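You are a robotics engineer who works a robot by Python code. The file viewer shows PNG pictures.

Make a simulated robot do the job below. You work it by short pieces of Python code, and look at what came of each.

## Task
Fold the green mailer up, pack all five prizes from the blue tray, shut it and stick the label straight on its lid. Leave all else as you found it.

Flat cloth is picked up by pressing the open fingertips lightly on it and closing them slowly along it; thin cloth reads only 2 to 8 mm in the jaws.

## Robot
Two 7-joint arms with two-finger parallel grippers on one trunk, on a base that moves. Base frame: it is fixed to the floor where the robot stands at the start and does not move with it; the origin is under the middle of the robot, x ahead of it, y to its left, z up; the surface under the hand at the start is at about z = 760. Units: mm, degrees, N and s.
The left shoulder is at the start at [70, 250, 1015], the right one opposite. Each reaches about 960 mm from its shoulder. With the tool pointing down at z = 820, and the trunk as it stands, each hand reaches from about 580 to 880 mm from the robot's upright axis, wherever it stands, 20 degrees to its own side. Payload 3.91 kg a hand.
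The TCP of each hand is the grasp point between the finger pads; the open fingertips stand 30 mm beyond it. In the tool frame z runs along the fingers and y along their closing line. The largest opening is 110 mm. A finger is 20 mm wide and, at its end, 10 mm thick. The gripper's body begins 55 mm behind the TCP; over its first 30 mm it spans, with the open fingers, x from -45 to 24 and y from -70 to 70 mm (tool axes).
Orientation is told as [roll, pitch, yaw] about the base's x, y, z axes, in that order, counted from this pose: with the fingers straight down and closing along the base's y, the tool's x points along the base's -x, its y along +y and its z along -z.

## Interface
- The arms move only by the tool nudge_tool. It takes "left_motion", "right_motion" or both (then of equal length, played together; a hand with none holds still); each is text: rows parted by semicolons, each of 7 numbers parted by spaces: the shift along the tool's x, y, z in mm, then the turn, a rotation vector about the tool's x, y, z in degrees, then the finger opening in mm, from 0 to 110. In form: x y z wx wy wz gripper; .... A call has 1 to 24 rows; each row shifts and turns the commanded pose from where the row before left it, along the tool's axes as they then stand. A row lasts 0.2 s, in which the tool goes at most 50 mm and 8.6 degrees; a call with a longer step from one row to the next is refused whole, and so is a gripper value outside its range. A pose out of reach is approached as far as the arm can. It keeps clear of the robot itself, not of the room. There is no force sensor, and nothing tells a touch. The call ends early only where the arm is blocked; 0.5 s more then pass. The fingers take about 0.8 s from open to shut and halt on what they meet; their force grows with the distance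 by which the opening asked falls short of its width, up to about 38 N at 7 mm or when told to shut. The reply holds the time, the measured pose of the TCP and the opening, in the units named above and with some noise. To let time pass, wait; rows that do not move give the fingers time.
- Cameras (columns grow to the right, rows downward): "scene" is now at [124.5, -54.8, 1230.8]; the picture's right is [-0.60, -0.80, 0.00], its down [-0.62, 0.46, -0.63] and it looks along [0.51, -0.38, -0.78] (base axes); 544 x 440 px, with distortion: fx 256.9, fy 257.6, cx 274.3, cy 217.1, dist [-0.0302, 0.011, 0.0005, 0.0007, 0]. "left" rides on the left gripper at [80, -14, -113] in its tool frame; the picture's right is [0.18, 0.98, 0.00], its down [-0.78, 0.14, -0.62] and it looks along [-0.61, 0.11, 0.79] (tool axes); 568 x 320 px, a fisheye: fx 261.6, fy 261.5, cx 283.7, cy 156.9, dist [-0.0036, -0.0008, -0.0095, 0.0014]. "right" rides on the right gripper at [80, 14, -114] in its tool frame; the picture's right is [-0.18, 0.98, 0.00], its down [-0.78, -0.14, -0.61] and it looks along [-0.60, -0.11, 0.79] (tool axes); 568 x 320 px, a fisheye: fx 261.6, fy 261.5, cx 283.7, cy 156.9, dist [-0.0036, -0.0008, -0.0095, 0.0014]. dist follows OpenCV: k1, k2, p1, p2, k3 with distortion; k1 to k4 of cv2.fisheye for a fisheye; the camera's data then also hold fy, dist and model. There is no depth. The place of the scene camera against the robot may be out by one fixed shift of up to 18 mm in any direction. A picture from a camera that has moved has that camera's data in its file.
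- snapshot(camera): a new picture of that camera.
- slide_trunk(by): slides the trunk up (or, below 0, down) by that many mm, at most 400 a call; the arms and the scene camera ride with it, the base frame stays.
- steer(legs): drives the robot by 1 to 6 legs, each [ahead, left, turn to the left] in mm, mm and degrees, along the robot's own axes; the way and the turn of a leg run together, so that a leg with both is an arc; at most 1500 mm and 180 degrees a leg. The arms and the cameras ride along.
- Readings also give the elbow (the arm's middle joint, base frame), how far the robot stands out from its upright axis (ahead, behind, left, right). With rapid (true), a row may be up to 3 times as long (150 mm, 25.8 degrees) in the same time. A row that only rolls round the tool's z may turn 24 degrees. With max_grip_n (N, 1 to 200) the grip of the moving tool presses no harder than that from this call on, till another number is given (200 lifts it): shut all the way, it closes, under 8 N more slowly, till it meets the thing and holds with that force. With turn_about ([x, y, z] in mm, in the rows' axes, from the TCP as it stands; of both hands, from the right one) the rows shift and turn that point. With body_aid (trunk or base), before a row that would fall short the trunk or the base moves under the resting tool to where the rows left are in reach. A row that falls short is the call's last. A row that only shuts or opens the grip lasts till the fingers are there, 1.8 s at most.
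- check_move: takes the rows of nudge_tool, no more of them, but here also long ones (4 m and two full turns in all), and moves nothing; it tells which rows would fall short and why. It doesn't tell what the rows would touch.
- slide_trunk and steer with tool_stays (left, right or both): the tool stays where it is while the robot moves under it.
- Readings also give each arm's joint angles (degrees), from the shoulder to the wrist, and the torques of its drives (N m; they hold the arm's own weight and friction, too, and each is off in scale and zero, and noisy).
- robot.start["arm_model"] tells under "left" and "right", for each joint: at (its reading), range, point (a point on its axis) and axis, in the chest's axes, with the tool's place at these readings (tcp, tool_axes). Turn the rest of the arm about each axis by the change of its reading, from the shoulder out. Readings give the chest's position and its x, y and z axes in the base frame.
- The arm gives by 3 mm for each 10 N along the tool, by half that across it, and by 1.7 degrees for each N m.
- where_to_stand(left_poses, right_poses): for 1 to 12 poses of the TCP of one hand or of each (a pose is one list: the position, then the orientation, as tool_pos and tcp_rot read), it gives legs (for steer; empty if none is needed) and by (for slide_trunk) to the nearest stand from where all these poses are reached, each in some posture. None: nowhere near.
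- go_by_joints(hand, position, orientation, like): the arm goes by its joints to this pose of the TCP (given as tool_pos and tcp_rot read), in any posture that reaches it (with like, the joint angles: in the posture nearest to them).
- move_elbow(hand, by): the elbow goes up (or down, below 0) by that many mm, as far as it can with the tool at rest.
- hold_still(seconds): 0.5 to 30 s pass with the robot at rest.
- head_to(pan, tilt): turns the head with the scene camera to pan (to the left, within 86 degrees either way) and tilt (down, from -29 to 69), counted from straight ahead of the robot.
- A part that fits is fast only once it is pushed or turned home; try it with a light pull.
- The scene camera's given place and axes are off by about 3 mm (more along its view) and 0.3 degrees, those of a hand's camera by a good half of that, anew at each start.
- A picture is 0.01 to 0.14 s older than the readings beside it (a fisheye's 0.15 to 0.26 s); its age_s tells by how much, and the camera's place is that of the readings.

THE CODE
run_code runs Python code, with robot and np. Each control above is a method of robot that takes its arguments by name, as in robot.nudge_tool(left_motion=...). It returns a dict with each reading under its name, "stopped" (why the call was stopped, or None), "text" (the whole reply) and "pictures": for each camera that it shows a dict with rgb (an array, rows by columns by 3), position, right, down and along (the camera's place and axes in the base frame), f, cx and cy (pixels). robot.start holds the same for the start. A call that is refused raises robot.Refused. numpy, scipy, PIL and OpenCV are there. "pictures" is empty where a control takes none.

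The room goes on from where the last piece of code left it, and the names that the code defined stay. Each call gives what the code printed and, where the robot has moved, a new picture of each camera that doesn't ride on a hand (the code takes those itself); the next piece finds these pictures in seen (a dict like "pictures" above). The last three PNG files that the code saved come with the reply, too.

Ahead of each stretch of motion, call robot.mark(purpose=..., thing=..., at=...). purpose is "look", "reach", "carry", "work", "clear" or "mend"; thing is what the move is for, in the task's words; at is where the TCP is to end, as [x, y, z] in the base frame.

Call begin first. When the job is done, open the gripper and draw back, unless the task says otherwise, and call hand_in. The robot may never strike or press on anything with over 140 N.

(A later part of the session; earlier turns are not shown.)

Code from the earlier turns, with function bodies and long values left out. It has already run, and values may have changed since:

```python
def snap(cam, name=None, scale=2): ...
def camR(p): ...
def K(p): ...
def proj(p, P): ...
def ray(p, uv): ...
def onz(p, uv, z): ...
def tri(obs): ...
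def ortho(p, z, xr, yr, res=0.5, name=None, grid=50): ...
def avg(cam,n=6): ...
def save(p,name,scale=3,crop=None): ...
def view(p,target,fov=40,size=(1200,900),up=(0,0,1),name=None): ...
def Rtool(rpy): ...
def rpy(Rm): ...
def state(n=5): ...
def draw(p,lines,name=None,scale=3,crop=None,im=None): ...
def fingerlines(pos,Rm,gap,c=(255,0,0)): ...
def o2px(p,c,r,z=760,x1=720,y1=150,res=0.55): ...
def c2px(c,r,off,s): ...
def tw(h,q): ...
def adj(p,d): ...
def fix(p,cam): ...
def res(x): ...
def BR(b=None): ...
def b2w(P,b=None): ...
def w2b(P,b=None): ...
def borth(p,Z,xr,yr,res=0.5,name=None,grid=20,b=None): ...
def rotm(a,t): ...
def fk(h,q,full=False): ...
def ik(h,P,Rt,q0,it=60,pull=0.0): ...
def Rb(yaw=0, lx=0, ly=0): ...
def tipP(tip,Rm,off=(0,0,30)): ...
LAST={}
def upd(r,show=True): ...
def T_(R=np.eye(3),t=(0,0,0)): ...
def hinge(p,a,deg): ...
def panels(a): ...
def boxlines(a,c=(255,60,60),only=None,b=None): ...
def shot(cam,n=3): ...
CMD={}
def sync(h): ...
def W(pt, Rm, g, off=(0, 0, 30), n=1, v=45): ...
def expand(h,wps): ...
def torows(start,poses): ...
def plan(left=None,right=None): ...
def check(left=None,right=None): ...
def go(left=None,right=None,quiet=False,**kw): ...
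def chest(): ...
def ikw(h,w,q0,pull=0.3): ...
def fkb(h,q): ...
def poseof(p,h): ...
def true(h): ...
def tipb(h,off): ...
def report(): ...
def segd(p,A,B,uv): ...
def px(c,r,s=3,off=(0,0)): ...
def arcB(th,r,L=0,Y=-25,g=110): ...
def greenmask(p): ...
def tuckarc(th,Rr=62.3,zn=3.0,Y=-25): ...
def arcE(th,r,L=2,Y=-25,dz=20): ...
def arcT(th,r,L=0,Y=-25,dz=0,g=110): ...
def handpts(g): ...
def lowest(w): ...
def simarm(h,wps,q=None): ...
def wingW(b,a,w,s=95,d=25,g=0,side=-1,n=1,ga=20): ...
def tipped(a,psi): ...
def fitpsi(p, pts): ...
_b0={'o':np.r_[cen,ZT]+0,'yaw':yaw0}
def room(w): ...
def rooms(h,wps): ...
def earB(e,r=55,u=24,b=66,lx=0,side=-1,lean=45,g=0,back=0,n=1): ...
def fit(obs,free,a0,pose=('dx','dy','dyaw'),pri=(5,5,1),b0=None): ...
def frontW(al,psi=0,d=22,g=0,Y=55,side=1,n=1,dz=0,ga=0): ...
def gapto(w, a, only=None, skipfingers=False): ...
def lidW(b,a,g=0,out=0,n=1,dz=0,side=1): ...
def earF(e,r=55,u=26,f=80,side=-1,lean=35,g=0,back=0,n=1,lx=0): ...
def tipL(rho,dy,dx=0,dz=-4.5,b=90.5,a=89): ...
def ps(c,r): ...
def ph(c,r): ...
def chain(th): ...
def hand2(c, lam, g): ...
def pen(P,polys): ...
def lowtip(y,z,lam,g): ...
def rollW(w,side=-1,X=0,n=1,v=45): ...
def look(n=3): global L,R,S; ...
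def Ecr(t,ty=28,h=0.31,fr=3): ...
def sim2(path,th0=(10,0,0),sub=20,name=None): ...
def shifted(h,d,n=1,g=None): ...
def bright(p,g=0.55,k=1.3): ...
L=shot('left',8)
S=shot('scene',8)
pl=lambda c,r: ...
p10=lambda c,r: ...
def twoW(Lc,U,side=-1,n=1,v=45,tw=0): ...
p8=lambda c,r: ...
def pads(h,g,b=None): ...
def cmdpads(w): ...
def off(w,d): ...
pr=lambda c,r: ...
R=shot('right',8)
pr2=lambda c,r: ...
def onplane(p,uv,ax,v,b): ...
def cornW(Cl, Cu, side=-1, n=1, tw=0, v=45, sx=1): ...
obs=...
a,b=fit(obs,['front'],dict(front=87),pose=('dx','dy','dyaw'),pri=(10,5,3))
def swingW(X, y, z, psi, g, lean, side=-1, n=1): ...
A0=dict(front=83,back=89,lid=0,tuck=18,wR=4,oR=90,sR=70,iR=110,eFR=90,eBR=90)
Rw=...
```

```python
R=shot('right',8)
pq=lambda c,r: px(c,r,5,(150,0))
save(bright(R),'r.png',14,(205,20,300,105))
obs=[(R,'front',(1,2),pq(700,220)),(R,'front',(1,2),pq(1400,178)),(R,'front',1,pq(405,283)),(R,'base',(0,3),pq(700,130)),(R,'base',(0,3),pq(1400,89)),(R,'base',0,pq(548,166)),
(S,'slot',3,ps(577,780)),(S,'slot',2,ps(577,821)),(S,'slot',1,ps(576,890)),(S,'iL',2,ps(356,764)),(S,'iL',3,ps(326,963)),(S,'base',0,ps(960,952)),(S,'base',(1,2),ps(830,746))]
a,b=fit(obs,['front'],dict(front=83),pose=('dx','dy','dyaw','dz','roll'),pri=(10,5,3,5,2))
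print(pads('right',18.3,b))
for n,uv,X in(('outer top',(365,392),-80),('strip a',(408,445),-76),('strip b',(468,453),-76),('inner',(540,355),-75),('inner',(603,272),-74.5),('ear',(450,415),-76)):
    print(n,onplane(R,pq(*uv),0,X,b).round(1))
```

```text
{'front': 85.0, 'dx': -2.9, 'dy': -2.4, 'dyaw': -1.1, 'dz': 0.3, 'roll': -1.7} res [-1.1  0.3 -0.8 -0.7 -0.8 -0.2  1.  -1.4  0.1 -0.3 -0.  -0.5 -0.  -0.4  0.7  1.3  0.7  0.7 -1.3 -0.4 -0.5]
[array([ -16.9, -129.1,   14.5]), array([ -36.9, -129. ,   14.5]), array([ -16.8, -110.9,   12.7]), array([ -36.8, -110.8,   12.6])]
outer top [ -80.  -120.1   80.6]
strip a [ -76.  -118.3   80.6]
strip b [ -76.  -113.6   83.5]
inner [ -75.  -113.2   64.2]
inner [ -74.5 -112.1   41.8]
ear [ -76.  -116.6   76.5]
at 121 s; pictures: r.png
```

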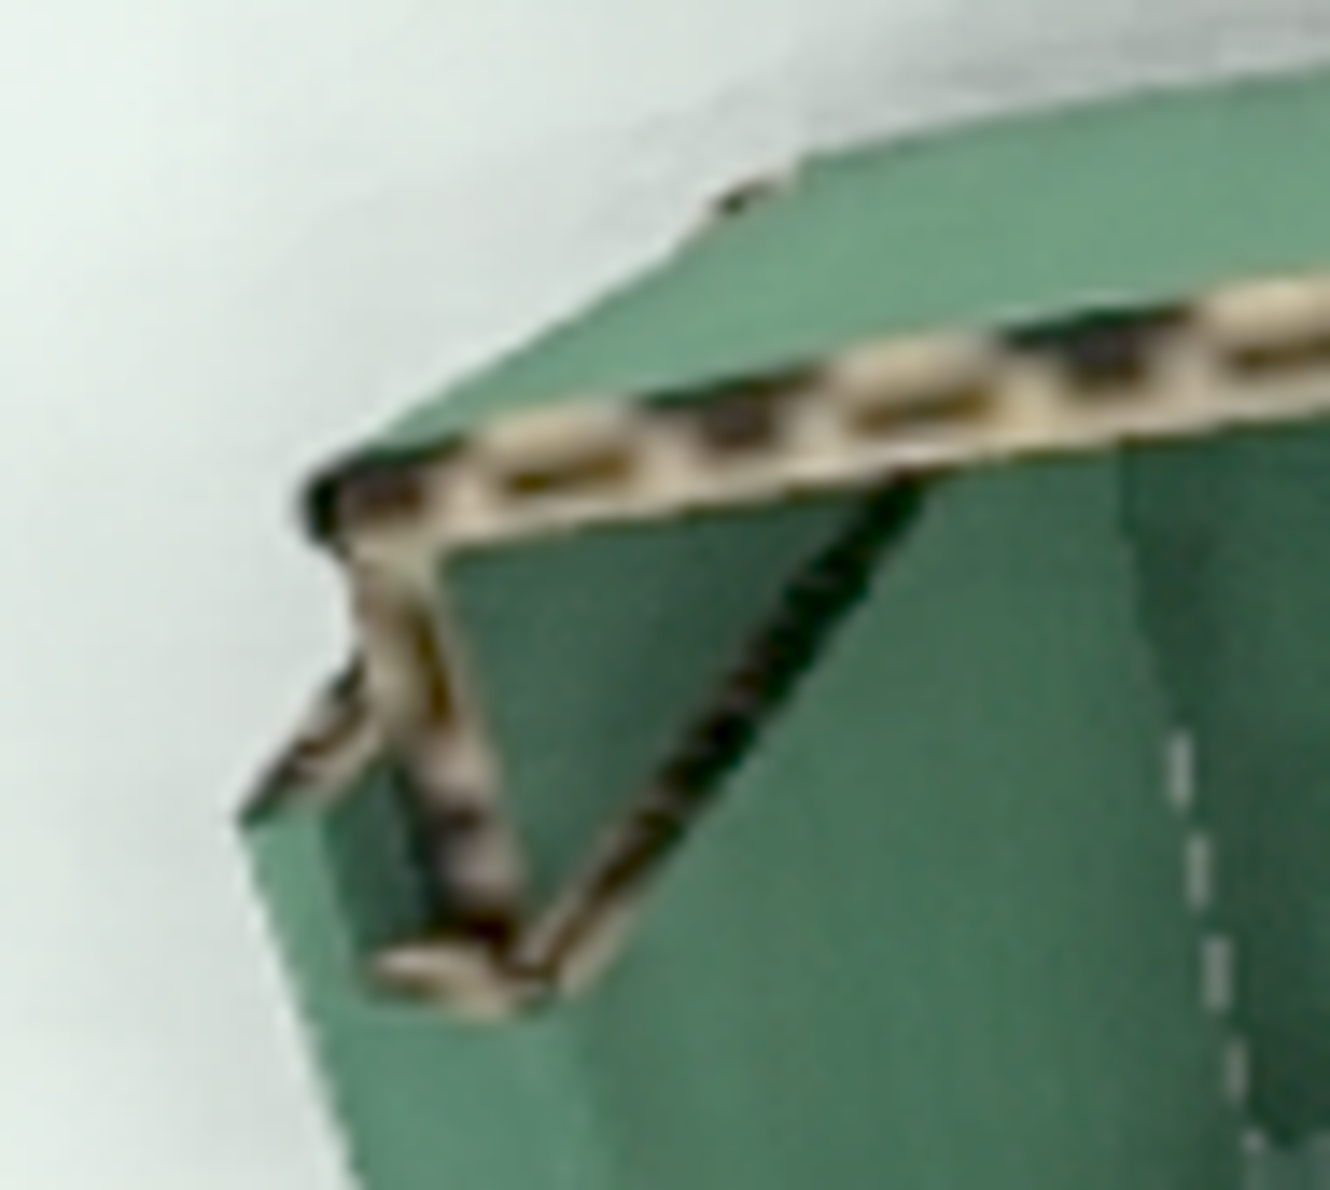

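```python
BOX=b
print(cmdpads(CMD['right']))
def clampW(X,Y,z,lean,g,n=1,side=-1,yaw=0): return W([X,Y,z],Rb(yaw,0,-side*lean),g,n=n)
Rw=[clampW(-28,-119,8,4.5,15,n=2),clampW(-28,-119,8,4.5,0,n=1),clampW(-28,-119,8,4.5,0,n=3),clampW(-28,-119,-3,4.5,0,n=4),clampW(-28,-119,-3,4.5,0,n=1)]
robot.mark(purpose='work',thing='right inner wall of the green mailer',at=Rw[-1]['P'].round().tolist())
r=go(None,Rw,max_grip_n=16); look(6); print(pads('right',LAST['right_finger_gap']))
save(bright(L),'l.png',9,(140,10,300,110)); save(S,'s.png',4,(110,40,470,340)); save(bright(R),'r.png',9,(200,10,340,150))
```

```text
[array([ -19. , -128.8,   13.7]), array([ -39. , -128.7,   13.6]), array([ -18.9, -110. ,   11.7]), array([ -38.9, -109.8,   11.6])]
t 123.9 rows 11
 left: tip [ 80.4  95.7 176. ] err [-0.  -2.9  1.1] [-0.  -0.4  0.7] rd [-0.5 -2.4  3. ] gap 2.2 q [ 87.  43. -98. 110. 108. -41. -34.] tau [17.   2.1  5.7  1.3  0.  -1.4 -0.2] elb [-63. 589. 387.]
 right: tip [ -27.3 -118.6    5. ] err [ 0.7 -0.8  8.1] [2.2 0.1 0.1] rd [ 0.5 -1.   8.9] gap 10.6 q [ 70.  48. -98. 122.  66. -80.  76.] tau [ 8.9  1.2  1.3 -0.  -0.4 -0.2  0. ] elb [-136. -452.  306.]
[array([ -17.3, -123.9,    5.2]), array([ -37.3, -123.9,    5.2]), array([ -17.3, -113.3,    4.8]), array([ -37.3, -113.3,    4.8])]
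at 124 s; pictures: scene, l.png, s.png, r.png
```

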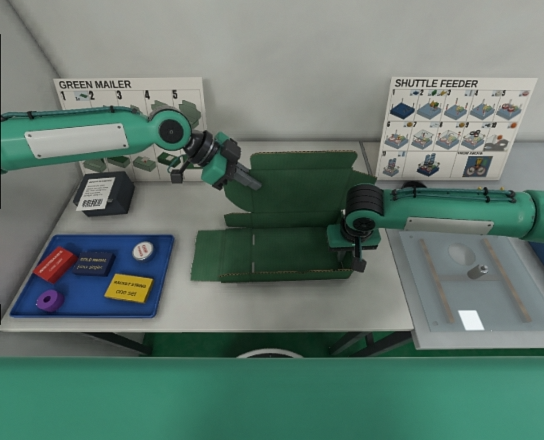

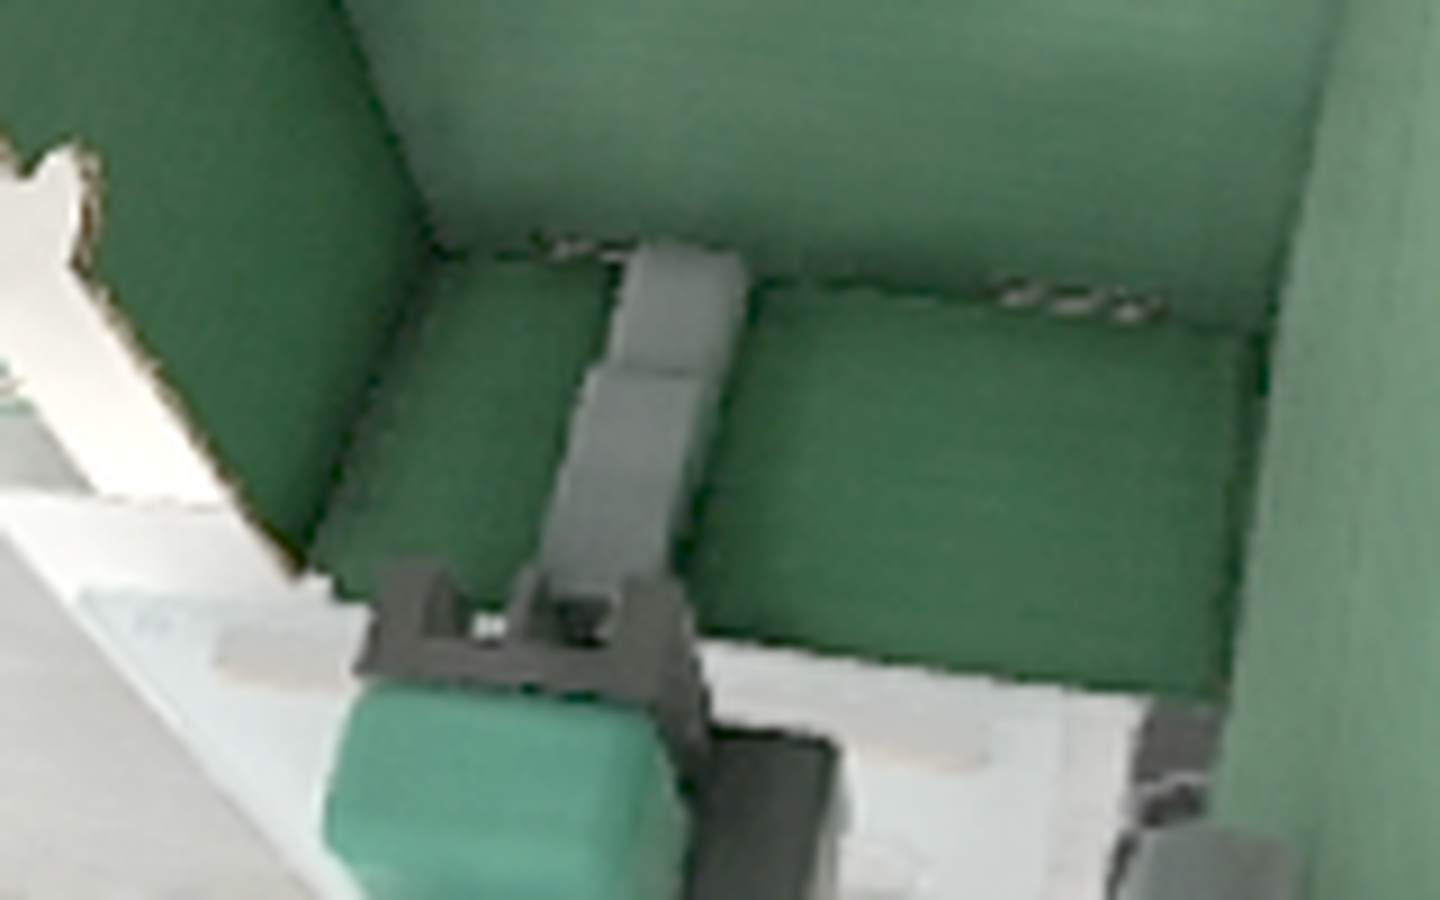

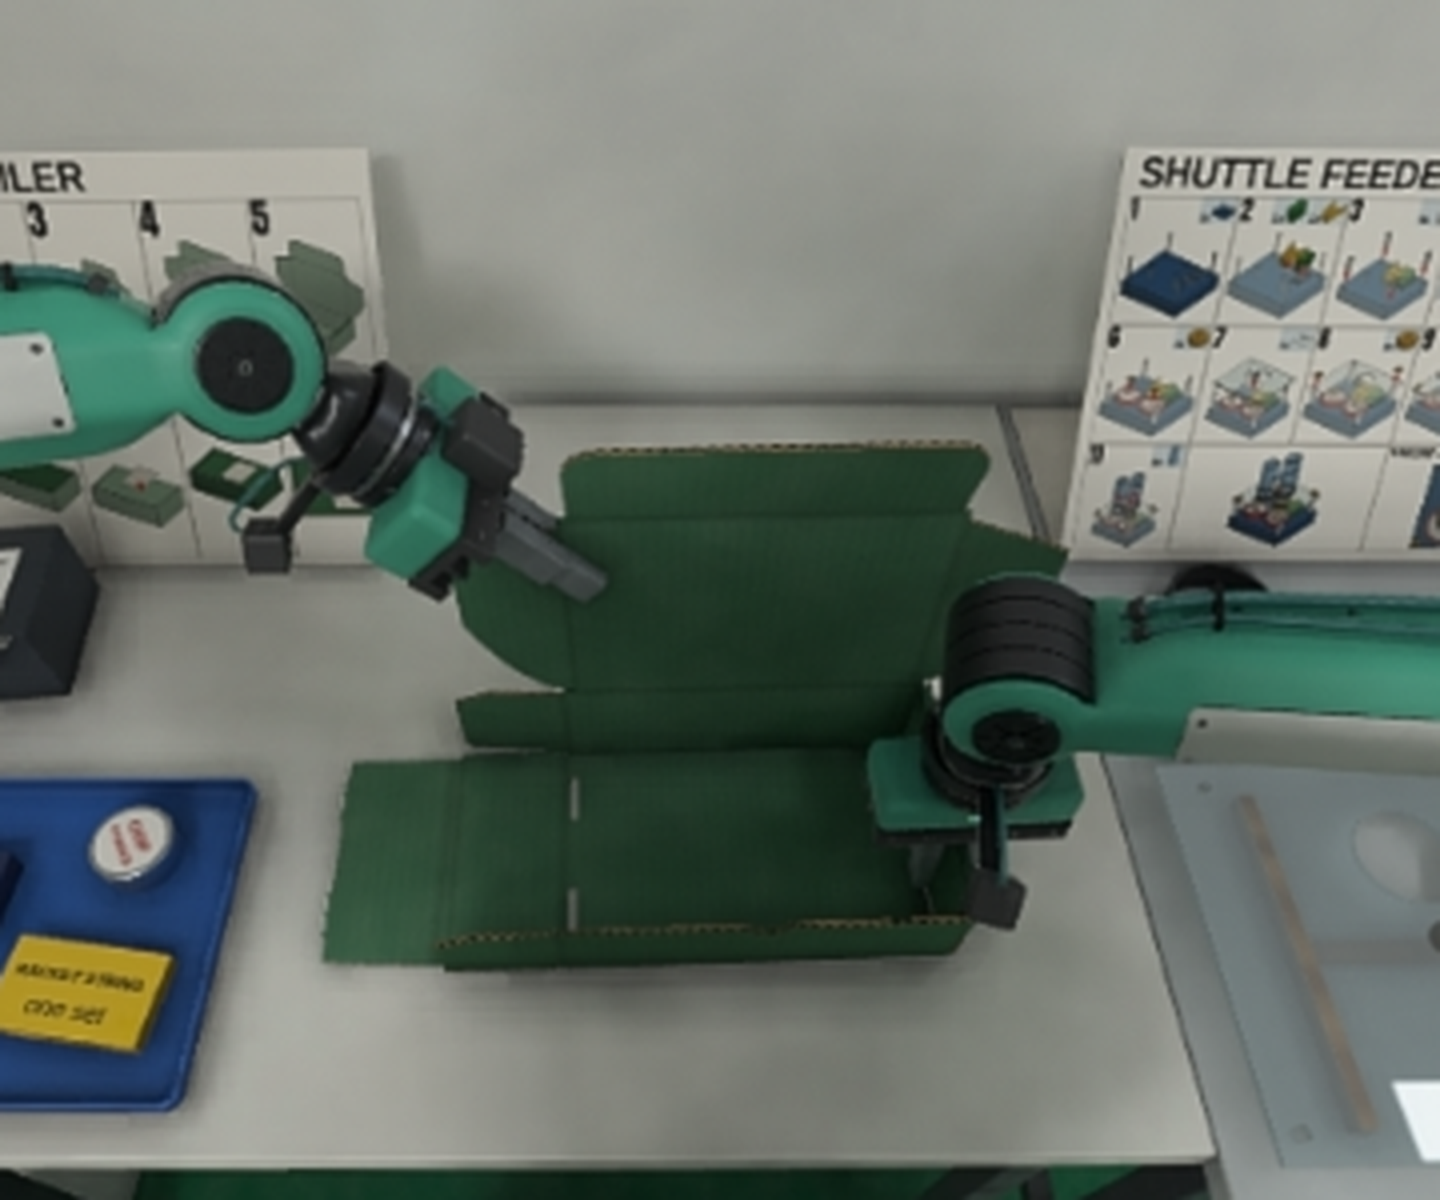

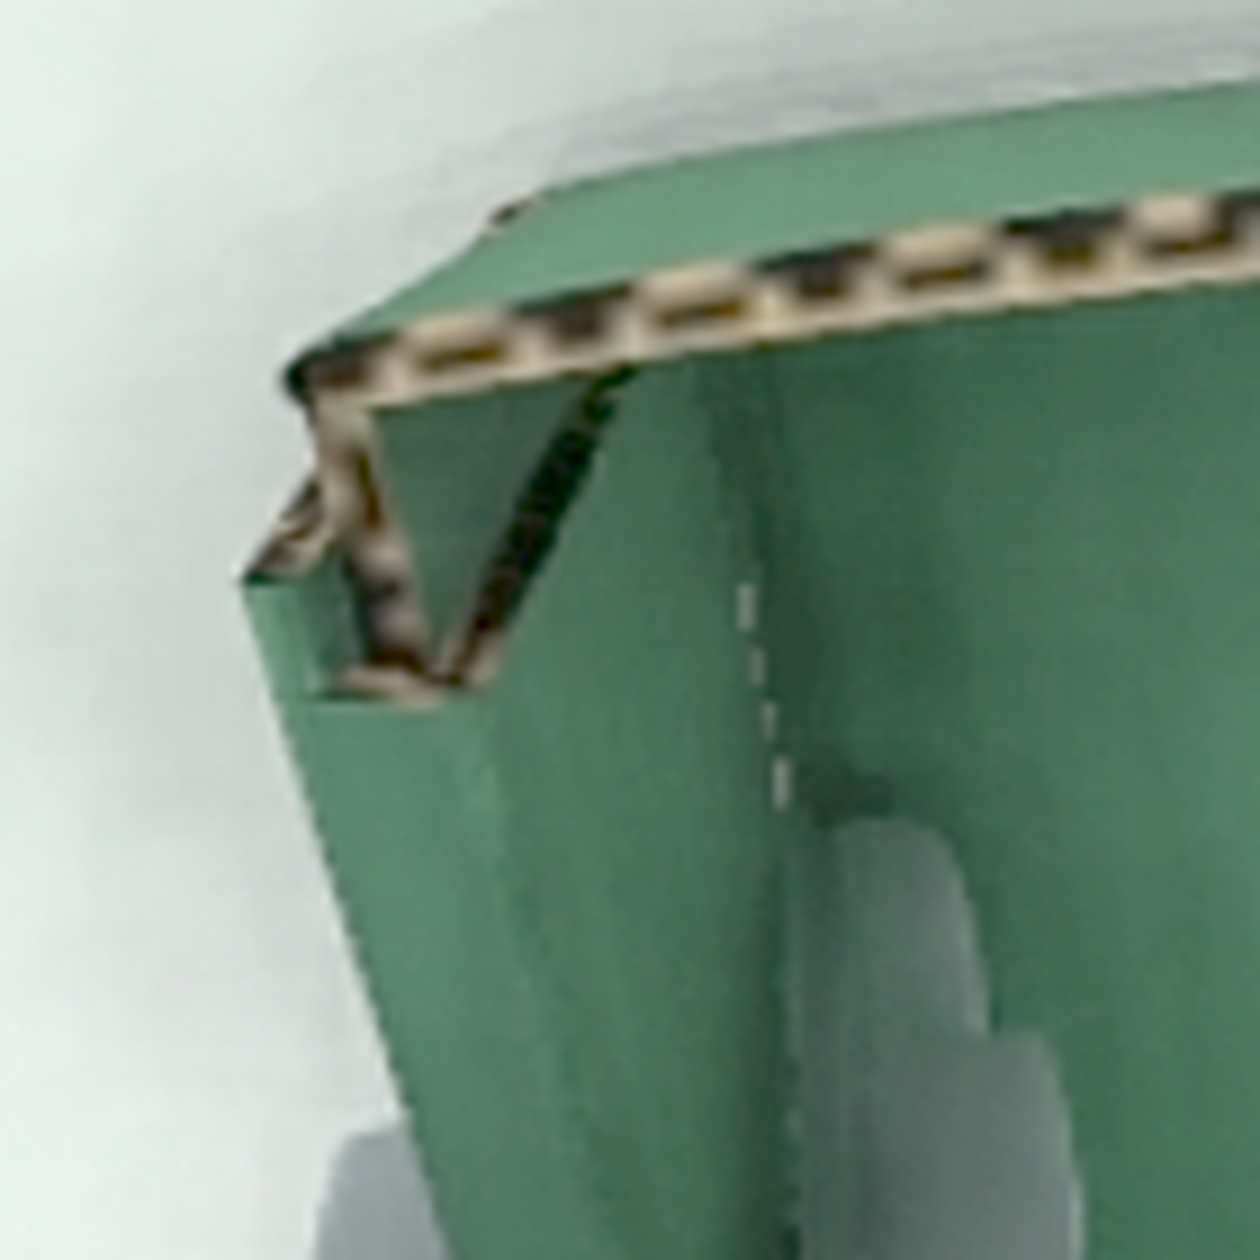

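```python
Rw=[clampW(-28,-117.5,-10,4.5,0,n=4),clampW(-28,-117.5,-10,4.5,0,n=1)]
robot.mark(purpose='work',thing='right inner wall of the green mailer',at=Rw[-1]['P'].round().tolist())
r=go(None,Rw); look(6); print(pads('right',LAST['right_finger_gap']))
save(bright(L),'l.png',9,(140,10,300,110)); save(bright(R),'r.png',9,(200,10,340,150))
```

```text
t 125.0 rows 5
 left: tip [ 80.1  96.2 175.9] err [-0.3 -2.4  1.1] [-0.1 -0.5  0.8] rd [-1.   0.2  3. ] gap 2.2 q [ 87.  43. -98. 110. 108. -41. -34.] tau [17.6  1.1  6.2  2.1  0.  -1.  -0.1] elb [-63. 589. 387.]
 right: tip [ -25.6 -118.4    3.9] err [ 2.4 -2.1 14. ] [ 2.3 -0.1  0.1] rd [ 0.4 -1.1 13.2] gap 10.6 q [ 70.  48. -98. 122.  66. -80.  76.] tau [ 5.9 -0.3 -1.1 -1.4 -0.6  0.8  0. ] elb [-134. -453.  305.]
[array([ -15.6, -123.7,    4.1]), array([ -35.6, -123.7,    4.1]), array([ -15.6, -113.1,    3.7]), array([ -35.6, -113.1,    3.7])]
at 125 s; pictures: scene, s.png, l.png, r.png
```

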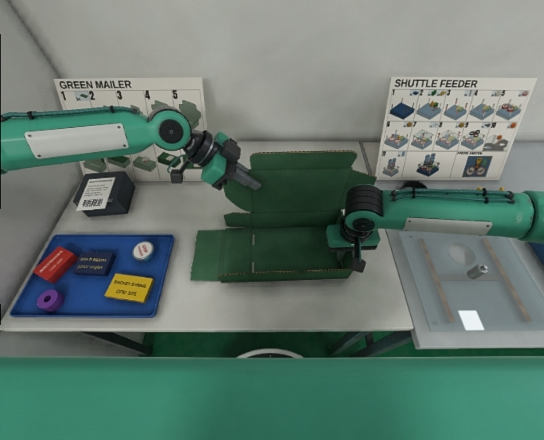

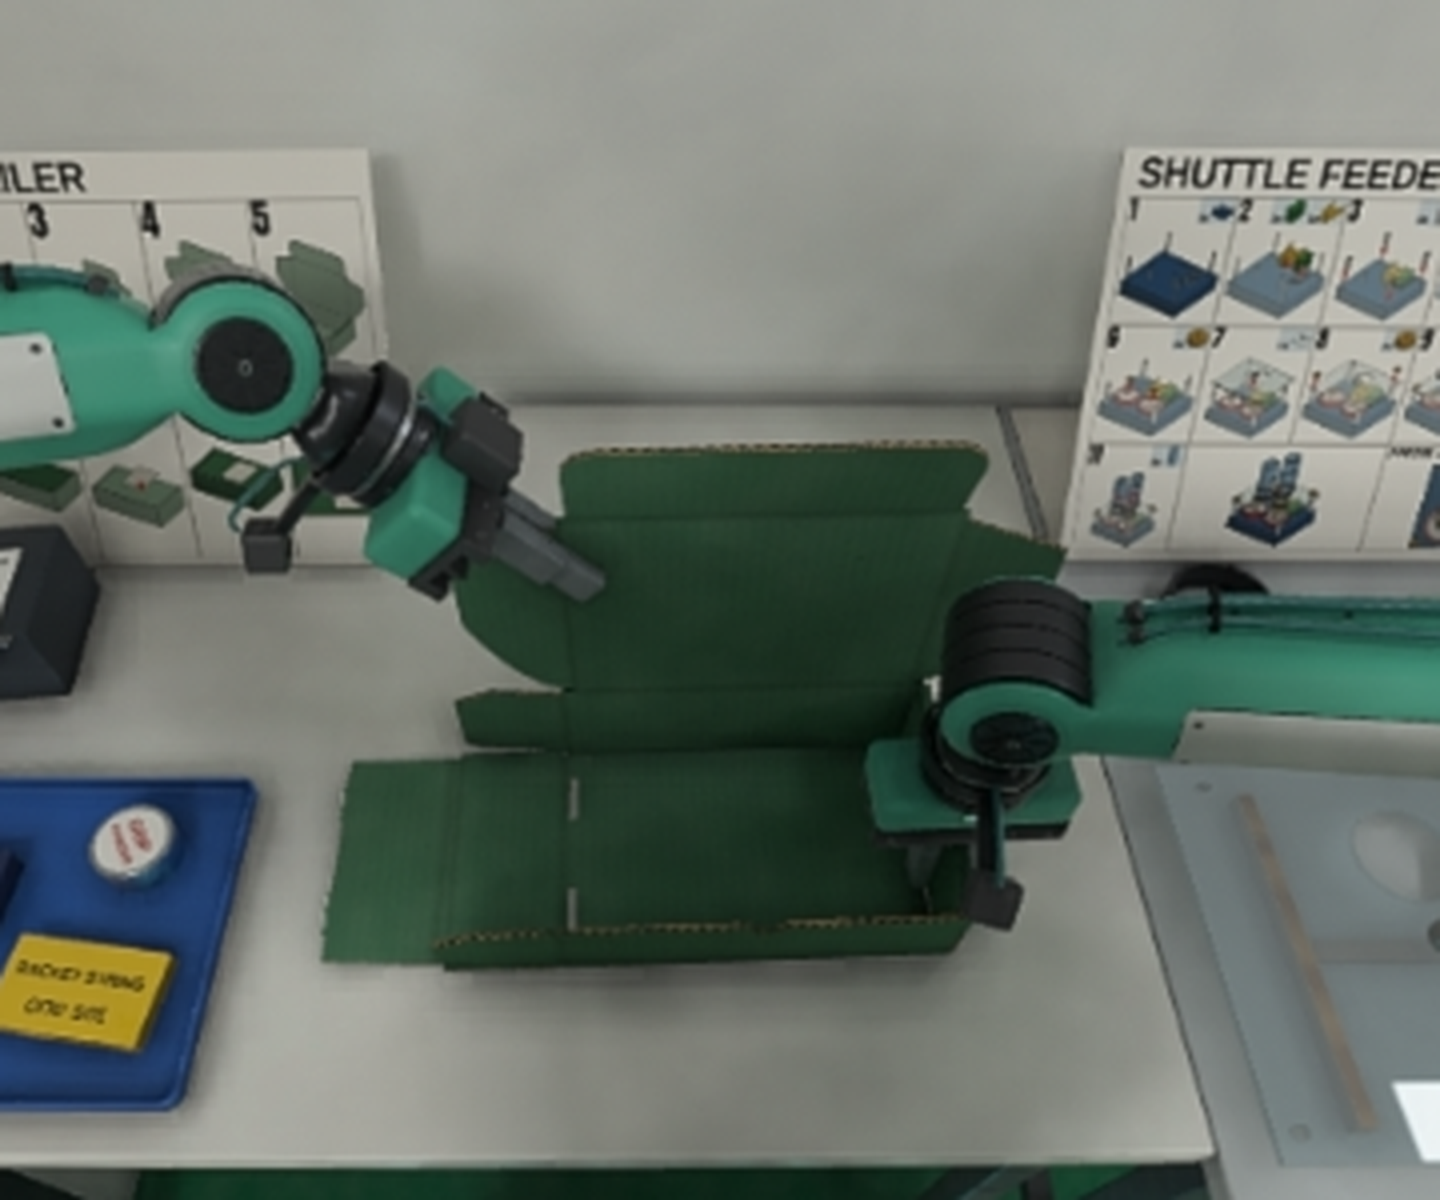

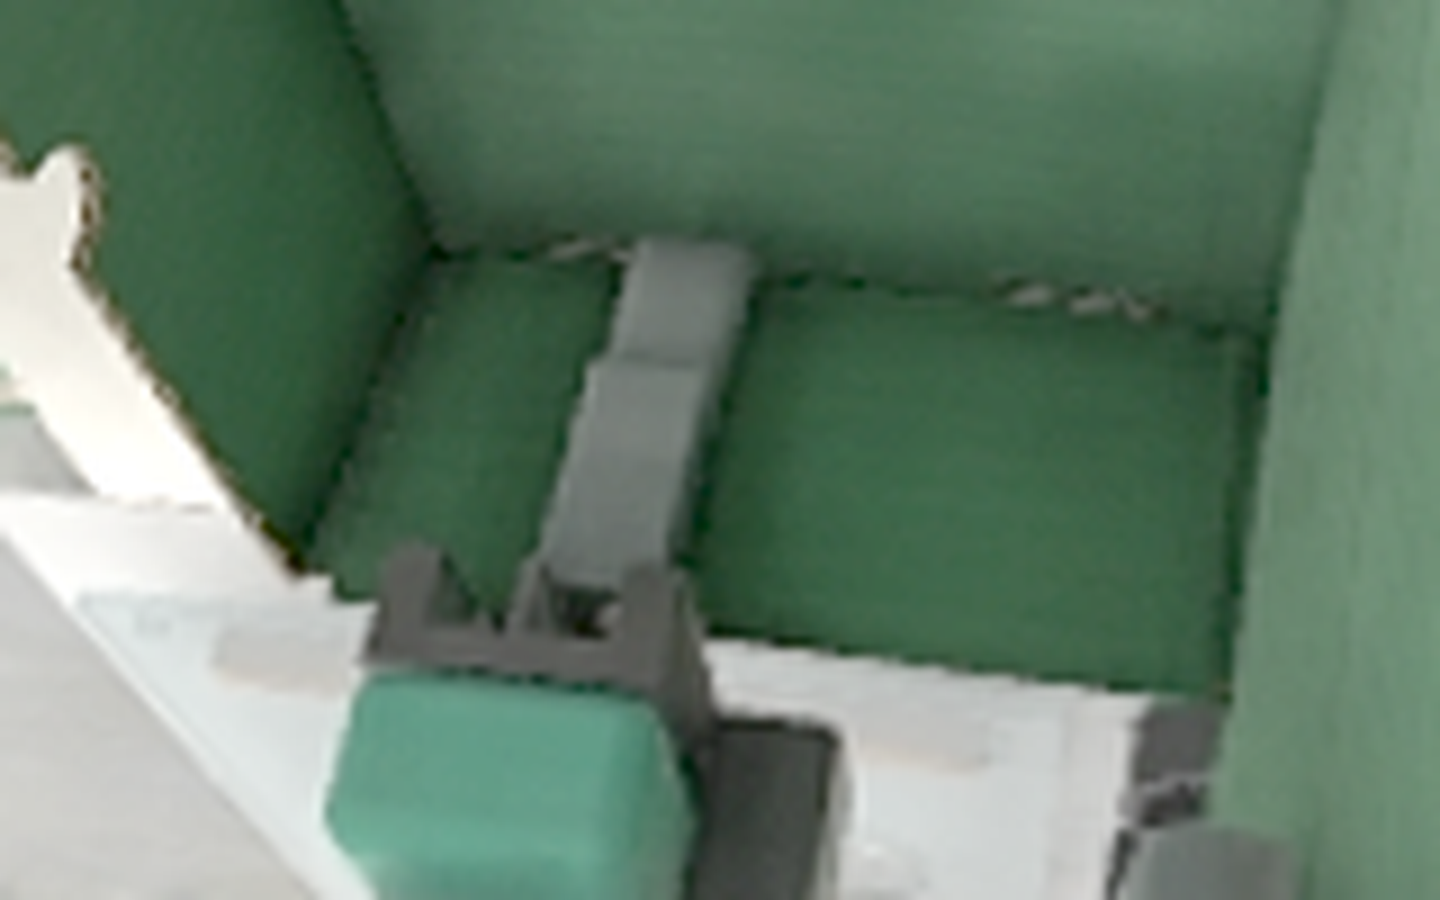

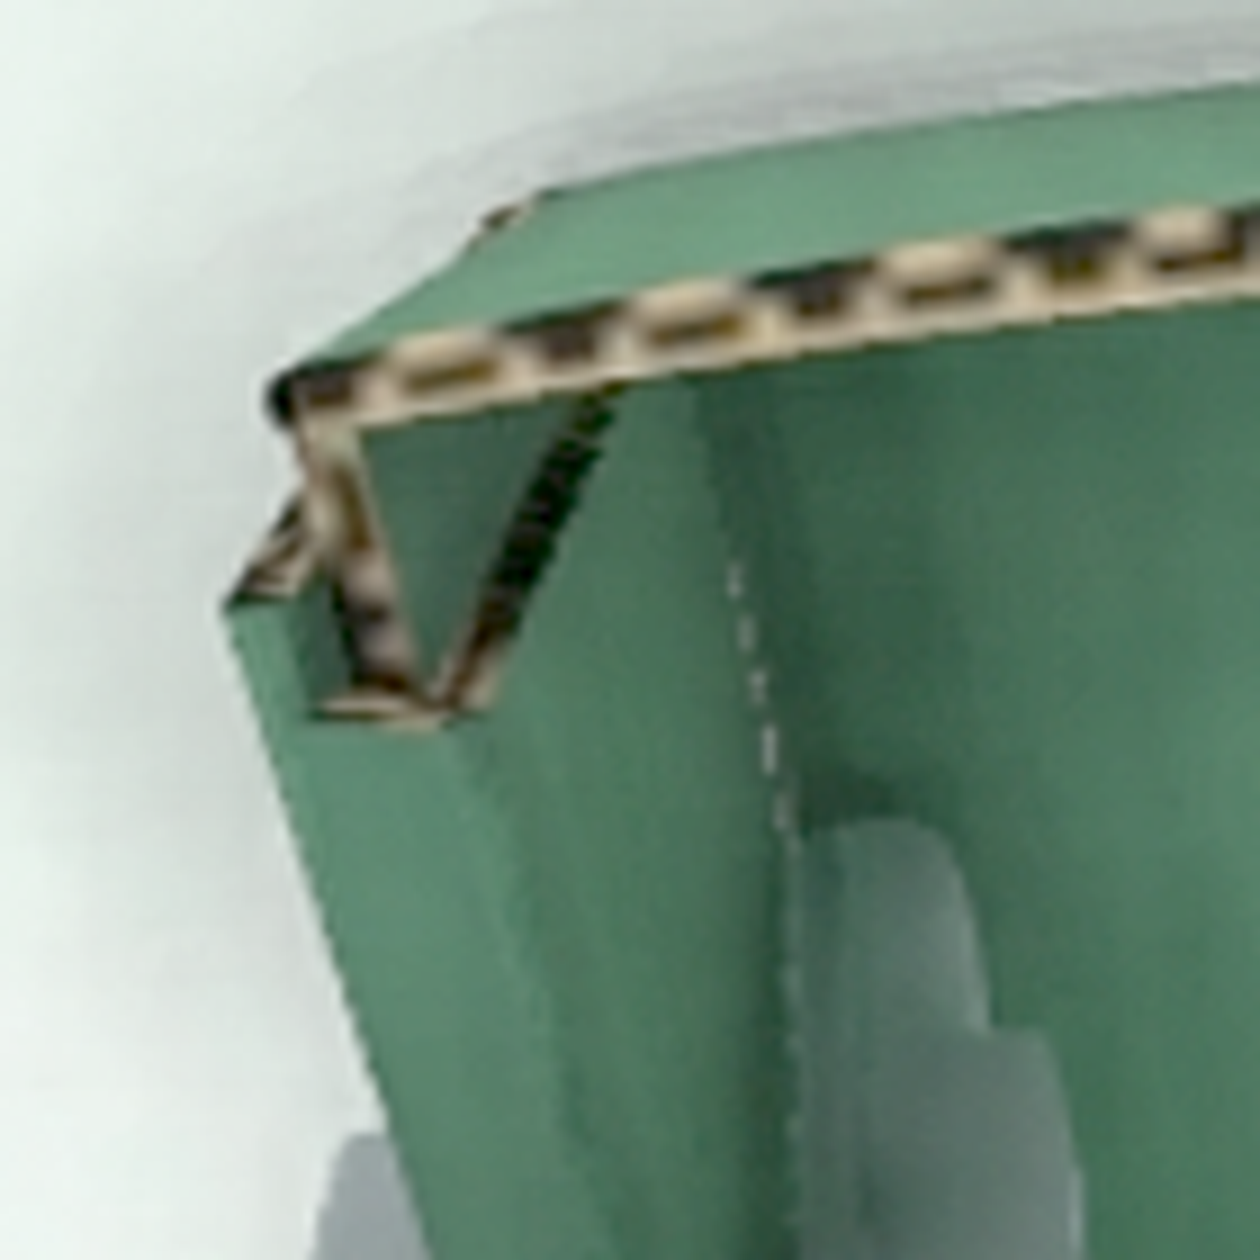

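```python
R=shot('right',10); L=shot('left',10)
p9=lambda c,r: px(c,r,9,(200,10))
obs=[(R,'front',(1,2),p9(600,340)),(R,'front',(1,2),p9(1200,255)),(R,'front',1,p9(295,400)),(R,'base',(0,3),p9(700,160)),(R,'base',(0,3),p9(1200,88)),(R,'base',0,p9(515,207)),
(S,'slot',3,ps(575,779)),(S,'slot',2,ps(574,820)),(S,'slot',1,ps(573,889)),(S,'iL',2,ps(353,763)),(S,'iL',3,ps(322,961)),(S,'base',0,ps(952,953)),(S,'base',(1,2),ps(830,747))]
a,b=fit(obs,['front'],dict(front=83),pose=('dx','dy','dyaw'),pri=(10,5,3))
print(pads('right',10.6,b))
for n,uv,X in(('outer top outside',(222,606),-80),('outer top inside',(283,598),-80),('strip a top',(308,718),-76),('strip b top',(445,728),-76),('inner top',(487,707),-76),('inner',(560,565),-75),('inner',(618,392),-74.3),('ear',(395,680),-76)):
    print(n,onplane(R,p9(*uv),0,X,b).round(1))
for uv in((735,575),(770,750),(790,830)): print('mark',[onplane(R,p9(*uv),2,z,b).round(1) for z in(-1,1,3)])
for uv in((695,385),(735,555)): print('edge',[onplane(R,p9(*uv),2,z,b).round(1) for z in(0,2,4)])
q=dict(R); q['rgb']=np.clip((np.asarray(R['rgb'],float)-np.array([8,25,14]))*5,0,255)
save(q,'r.png',18,(262,45,312,115)); save(bright(L),'l.png',16,(180,25,285,55))
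```

```text
{'front': 84.8, 'dx': -0.7, 'dy': 2.3, 'dyaw': 0.2} res [-0.   0.2 -1.1  0.4 -0.2 -0.5  1.4 -1.5 -0.6 -0.5 -0.4 -0.8 -0.4 -0.7 -0.2  0.4 -0.1  0.2 -0.9 -0.5 -0.6]
[array([ -15.4, -125.9,    4.1]), array([ -35.4, -125.8,    4.1]), array([ -15.4, -115.3,    3.7]), array([ -35.4, -115.2,    3.7])]
outer top outside [ -80.  -122.9   74.8]
outer top inside [ -80.  -120.7   75.3]
strip a top [ -76.  -120.8   76. ]
strip b top [ -76.  -115.7   79. ]
inner top [ -76.  -114.5   77.8]
inner [ -75.  -114.3   62.2]
inner [ -74.3 -114.8   35.4]
ear [ -76.  -118.2   74. ]
mark [array([ -51.3, -115.4,   -1. ]), array([ -52. , -115.1,    1. ]), array([ -52.7, -114.9,    3. ])]
mark [array([ -38.4, -115.4,   -1. ]), array([ -39.3, -115.1,    1. ]), array([ -40.1, -114.9,    3. ])]
mark [array([ -32.2, -115.1,   -1. ]), array([ -33.1, -114.8,    1. ]), array([ -34.1, -114.6,    3. ])]
edge [array([ -64.8, -115.3,    0. ]), array([ -65.3, -115.1,    2. ]), array([ -65.8, -114.8,    4. ])]
edge [array([ -53., -115.,    0.]), array([ -53.7, -114.7,    2. ]), array([ -54.3, -114.5,    4. ])]
at 125 s; pictures: r.png, l.png
```

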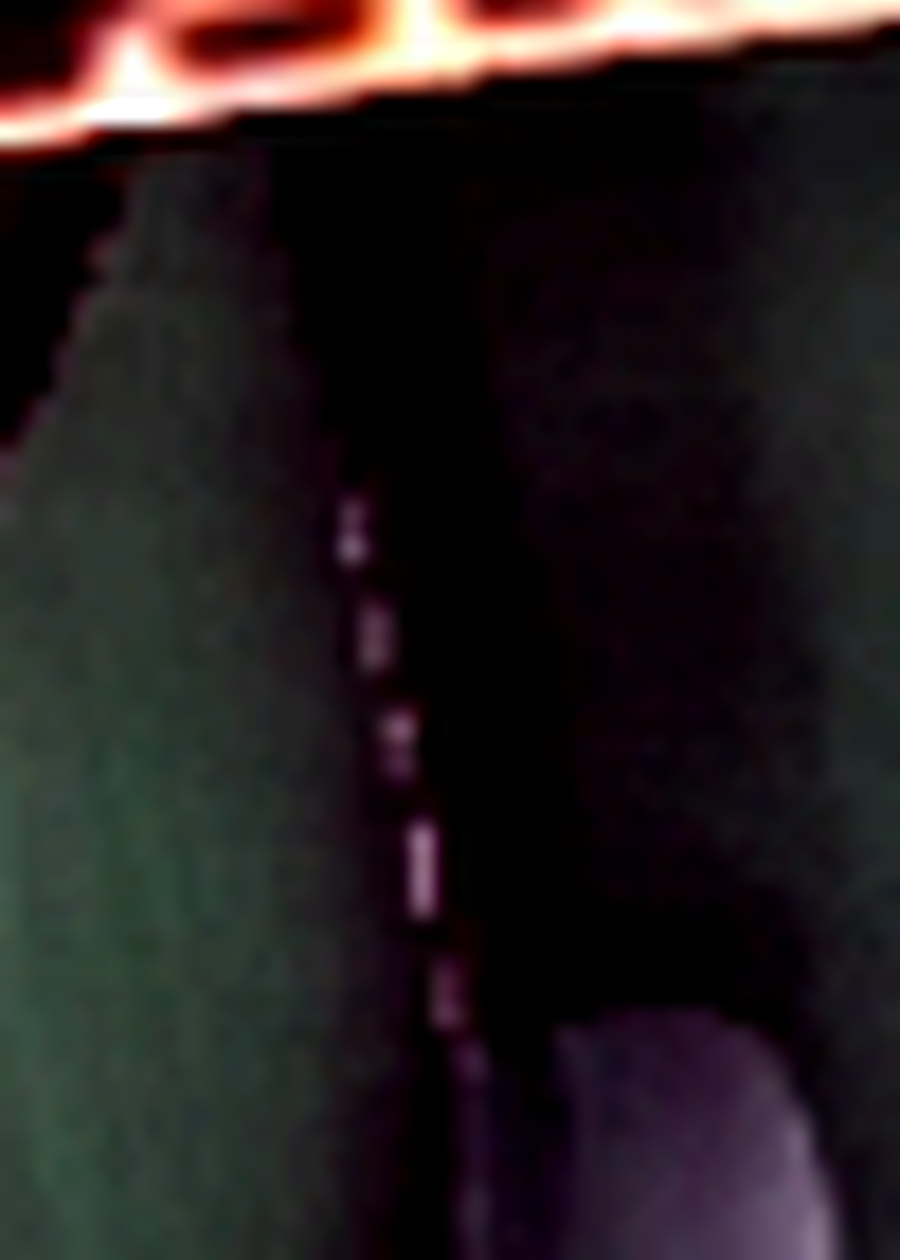

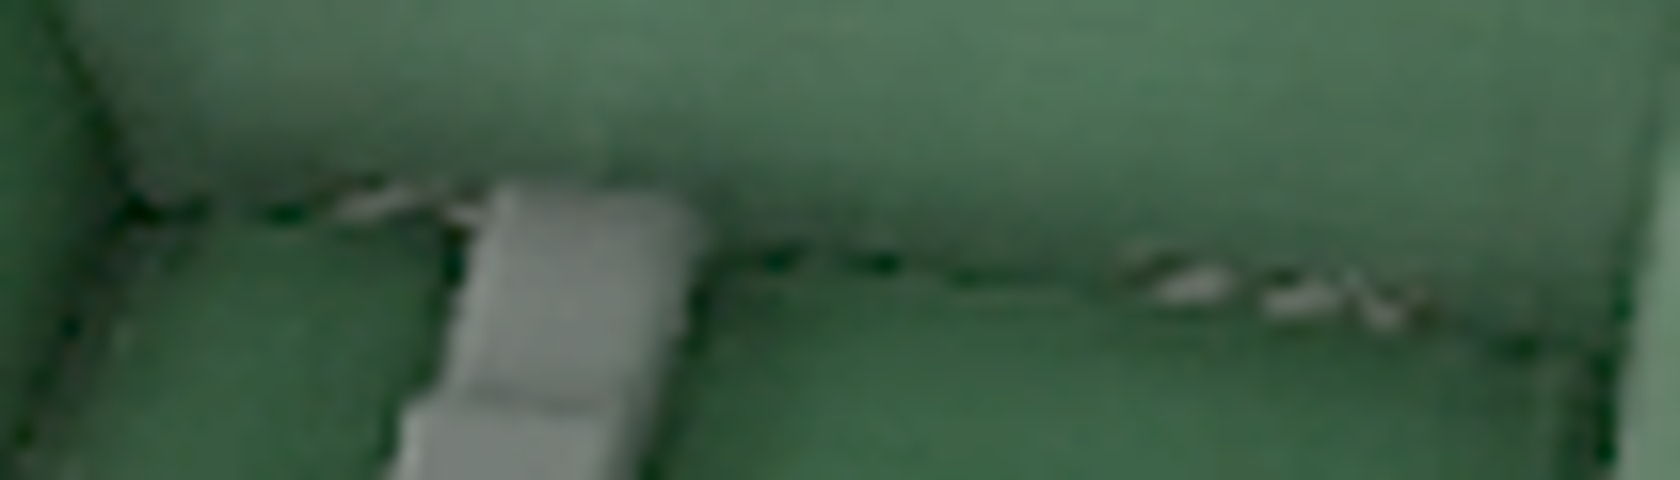

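```python
BOX=b
def backoff(h,d,g,n=1):
    c=CMD[h]; return dict(P=c['P']-c['R'][:,2]*d,R=c['R'].copy(),g=g,n=n)
Lw=[backoff('left',0,26,n=1),backoff('left',55,30,n=2),W([-30,125,185],Rb(-90,0,35),30),frontW(84,d=100,g=30,Y=70,ga=20),frontW(84,d=22,g=24,Y=45,ga=20,n=3)]
print(np.round(BR().T@CMD['left']['R'],2)); print(np.round(BR().T@Lw[-1]['R'],2))
check(Lw,None); rooms('left',Lw)
A0=dict(front=84,back=89,lid=2,tuck=18,wR=4,oR=90,sR=60,iR=120,eFR=90,eBR=90)
for p,o in zip(expand('left',Lw),simarm('left',Lw)): print(o[1],o[3],round(p['g']),gapto(p,A0))
```

```text
[[ 0.01  1.   -0.04]
 [ 0.71 -0.03 -0.71]
 [-0.71 -0.02 -0.71]]
[[ 0.04  0.99  0.1 ]
 [ 0.94  0.   -0.34]
 [-0.34  0.1  -0.93]]
12 rows: every row is in reach
left 12 rows, least clearance {'table': 18, 'wall': 315, 'poster': 300, 'own': 205}
[ 87.  43. -98. 109. 110. -42. -36.] [-62. 585. 386.] 26 {'lid': 9, 'tuck': 22, 'wL': 8}
[ 88.  46. -96. 110. 113. -45. -37.] [-74. 600. 393.] 28 {'lid': 10, 'tuck': 21, 'wL': 9}
[ 89.  48. -95. 111. 115. -47. -39.] [-86. 614. 400.] 30 {'lid': 19, 'tuck': 23, 'wL': 10}
[ 92.  49. -99. 118. 108. -45. -29.] [-89. 618. 413.] 30 {'lid': 14, 'tuck': 24, 'wL': 7}
[  95.   49. -102.  124.  100.  -44.  -19.] [-89. 617. 425.] 30 {'wL': 40}
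[  97.   47. -105.  130.   92.  -45.   -8.] [-84. 611. 435.] 30 {}
[  97.   41. -109.  133.   80.  -46.    5.] [-55. 576. 438.] 30 {}
[  96.   33. -111.  133.   70.  -51.   17.] [-27. 532. 433.] 30 {}
[  93.   25. -113.  133.   63.  -57.   27.] [ -2. 480. 420.] 30 {'front': 28}
[  90.   23. -114.  131.   59.  -56.   27.] [  2. 469. 400.] 28 {'front': 14}
[  87.   22. -116.  128.   56.  -55.   28.] [  5. 458. 380.] 26 {'base': 45, 'front': 13}
[  85.   20. -117.  125.   53.  -54.   28.] [  6. 448. 361.] 24 {'base': 19, 'front': 12, 'eFL': 33}
at 125 s; pictures: scene
```

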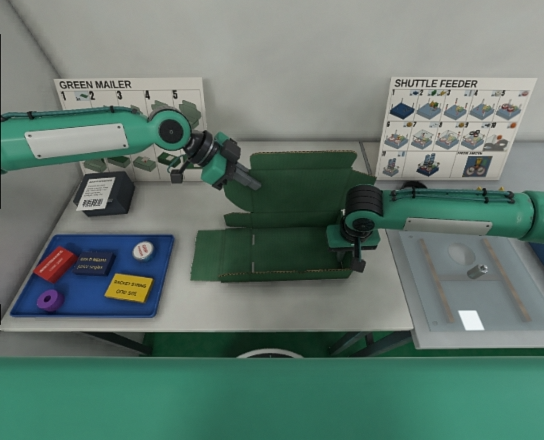

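```python
Lw=[backoff('left',0,26,n=1),W([80,131,232],Rb(-90,0,41),30,n=2),W([30,125,228],Rb(-90,0,35),30),frontW(84.5,d=105,g=30,Y=72,ga=20),frontW(84.5,d=22,g=24,Y=45,ga=20,n=3)]
Rw=[clampW(-26,-120,0,4.5,0,n=2)]
print(cmdpads(CMD['right']),cmdpads(Rw[0]))
check(Lw,None); rooms('left',Lw)
for p,o in zip(expand('left',Lw),simarm('left',Lw)): print(o[1],w2b(b2w(o[3]),_b0).round(0),round(p['g']),gapto(p,A0))
```

```text
[array([ -17.8, -119.7,  -10. ]), array([ -37.8, -119.6,  -10. ]), array([ -17.8, -119.7,  -10. ]), array([ -37.8, -119.6,  -10. ])] [array([ -16., -120.,    0.]), array([ -36., -120.,    0.]), array([ -16., -120.,    0.]), array([ -36., -120.,    0.])]
13 rows: every row is in reach
left 13 rows, least clearance {'table': 18, 'wall': 316, 'poster': 300, 'own': 205}
[ 87.  43. -98. 109. 110. -42. -36.] [-82. 525. 386.] 26 {'lid': 9, 'tuck': 22, 'wL': 8}
[ 91.  45. -97. 111. 110. -45. -33.] [-91. 537. 406.] 28 {'lid': 11, 'tuck': 16, 'wL': 11}
[ 94.  47. -97. 113. 111. -49. -31.] [-101.  547.  425.] 30 {'lid': 20, 'tuck': 18, 'wL': 18}
[ 97.  47. -99. 117. 108. -49. -25.] [-101.  546.  436.] 30 {'lid': 12, 'tuck': 13, 'wL': 11}
[  99.   46. -100.  121.  104.  -50.  -18.] [-99. 543. 448.] 30 {'lid': 24, 'tuck': 22, 'wL': 24}
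[ 100.   43. -104.  125.   96.  -48.  -10.] [-88. 529. 452.] 30 {'lid': 43, 'tuck': 36, 'wL': 43}
[ 100.   40. -107.  128.   88.  -48.   -1.] [-73. 510. 454.] 30 {'tuck': 29}
[  99.   36. -110.  130.   79.  -49.    9.] [-55. 487. 451.] 30 {}
[  97.   31. -112.  132.   71.  -52.   18.] [-38. 457. 443.] 30 {}
[  95.   25. -113.  133.   64.  -55.   26.] [-20. 424. 429.] 30 {'front': 32}
[  92.   24. -115.  131.   60.  -55.   27.] [-14. 412. 408.] 28 {'front': 13}
[  88.   22. -116.  128.   57.  -54.   28.] [-11. 400. 387.] 26 {'front': 12}
[  85.   20. -117.  125.   54.  -53.   28.] [ -9. 389. 364.] 24 {'base': 19, 'front': 11, 'eFL': 33}
at 125 s; pictures: scene
```

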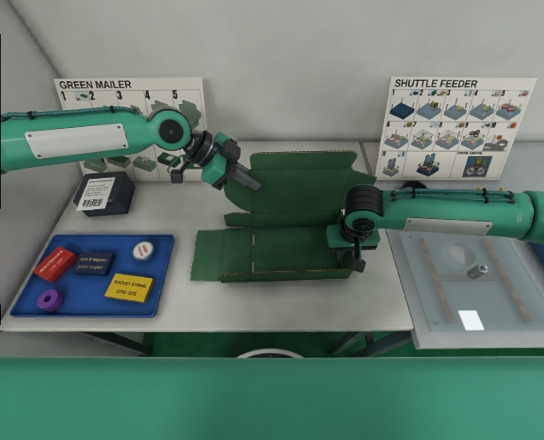

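```python
Rw=[clampW(-27.5,-120,0,4.5,0,n=2)]
robot.mark(purpose='reach',thing='front wall of the green mailer',at=Lw[-1]['P'].round().tolist())
r=go(Lw,Rw); look(5)
save(bright(R),'r.png',9,(200,10,340,150))
```

```text
t 128.9 rows 13
 left: tip [-80.9  43.2  18. ] err [ 0.3 -1.7 -3.1] [-0.1  0.2 -0. ] rd [-0.1 -1.1 -1.7] gap 23.7 q [  84.   20. -116.  125.   53.  -54.   28.] tau [17.8 -0.7  9.2  4.7 -0.2  0.1  0.2] elb [  6. 449. 353.]
 right: tip [ -24.8 -118.8    2.8] err [2.7 0.3 2.8] [ 1.8 -0.  -0.2] rd [0.4 1.2 1.9] gap 11.2 q [ 71.  48. -99. 122.  66. -81.  77.] tau [14.7  2.6  5.3  2.5 -0.2 -1.2 -0. ] elb [-131. -452.  303.]
at 129 s; pictures: scene, s.png, l.png, r.png
```

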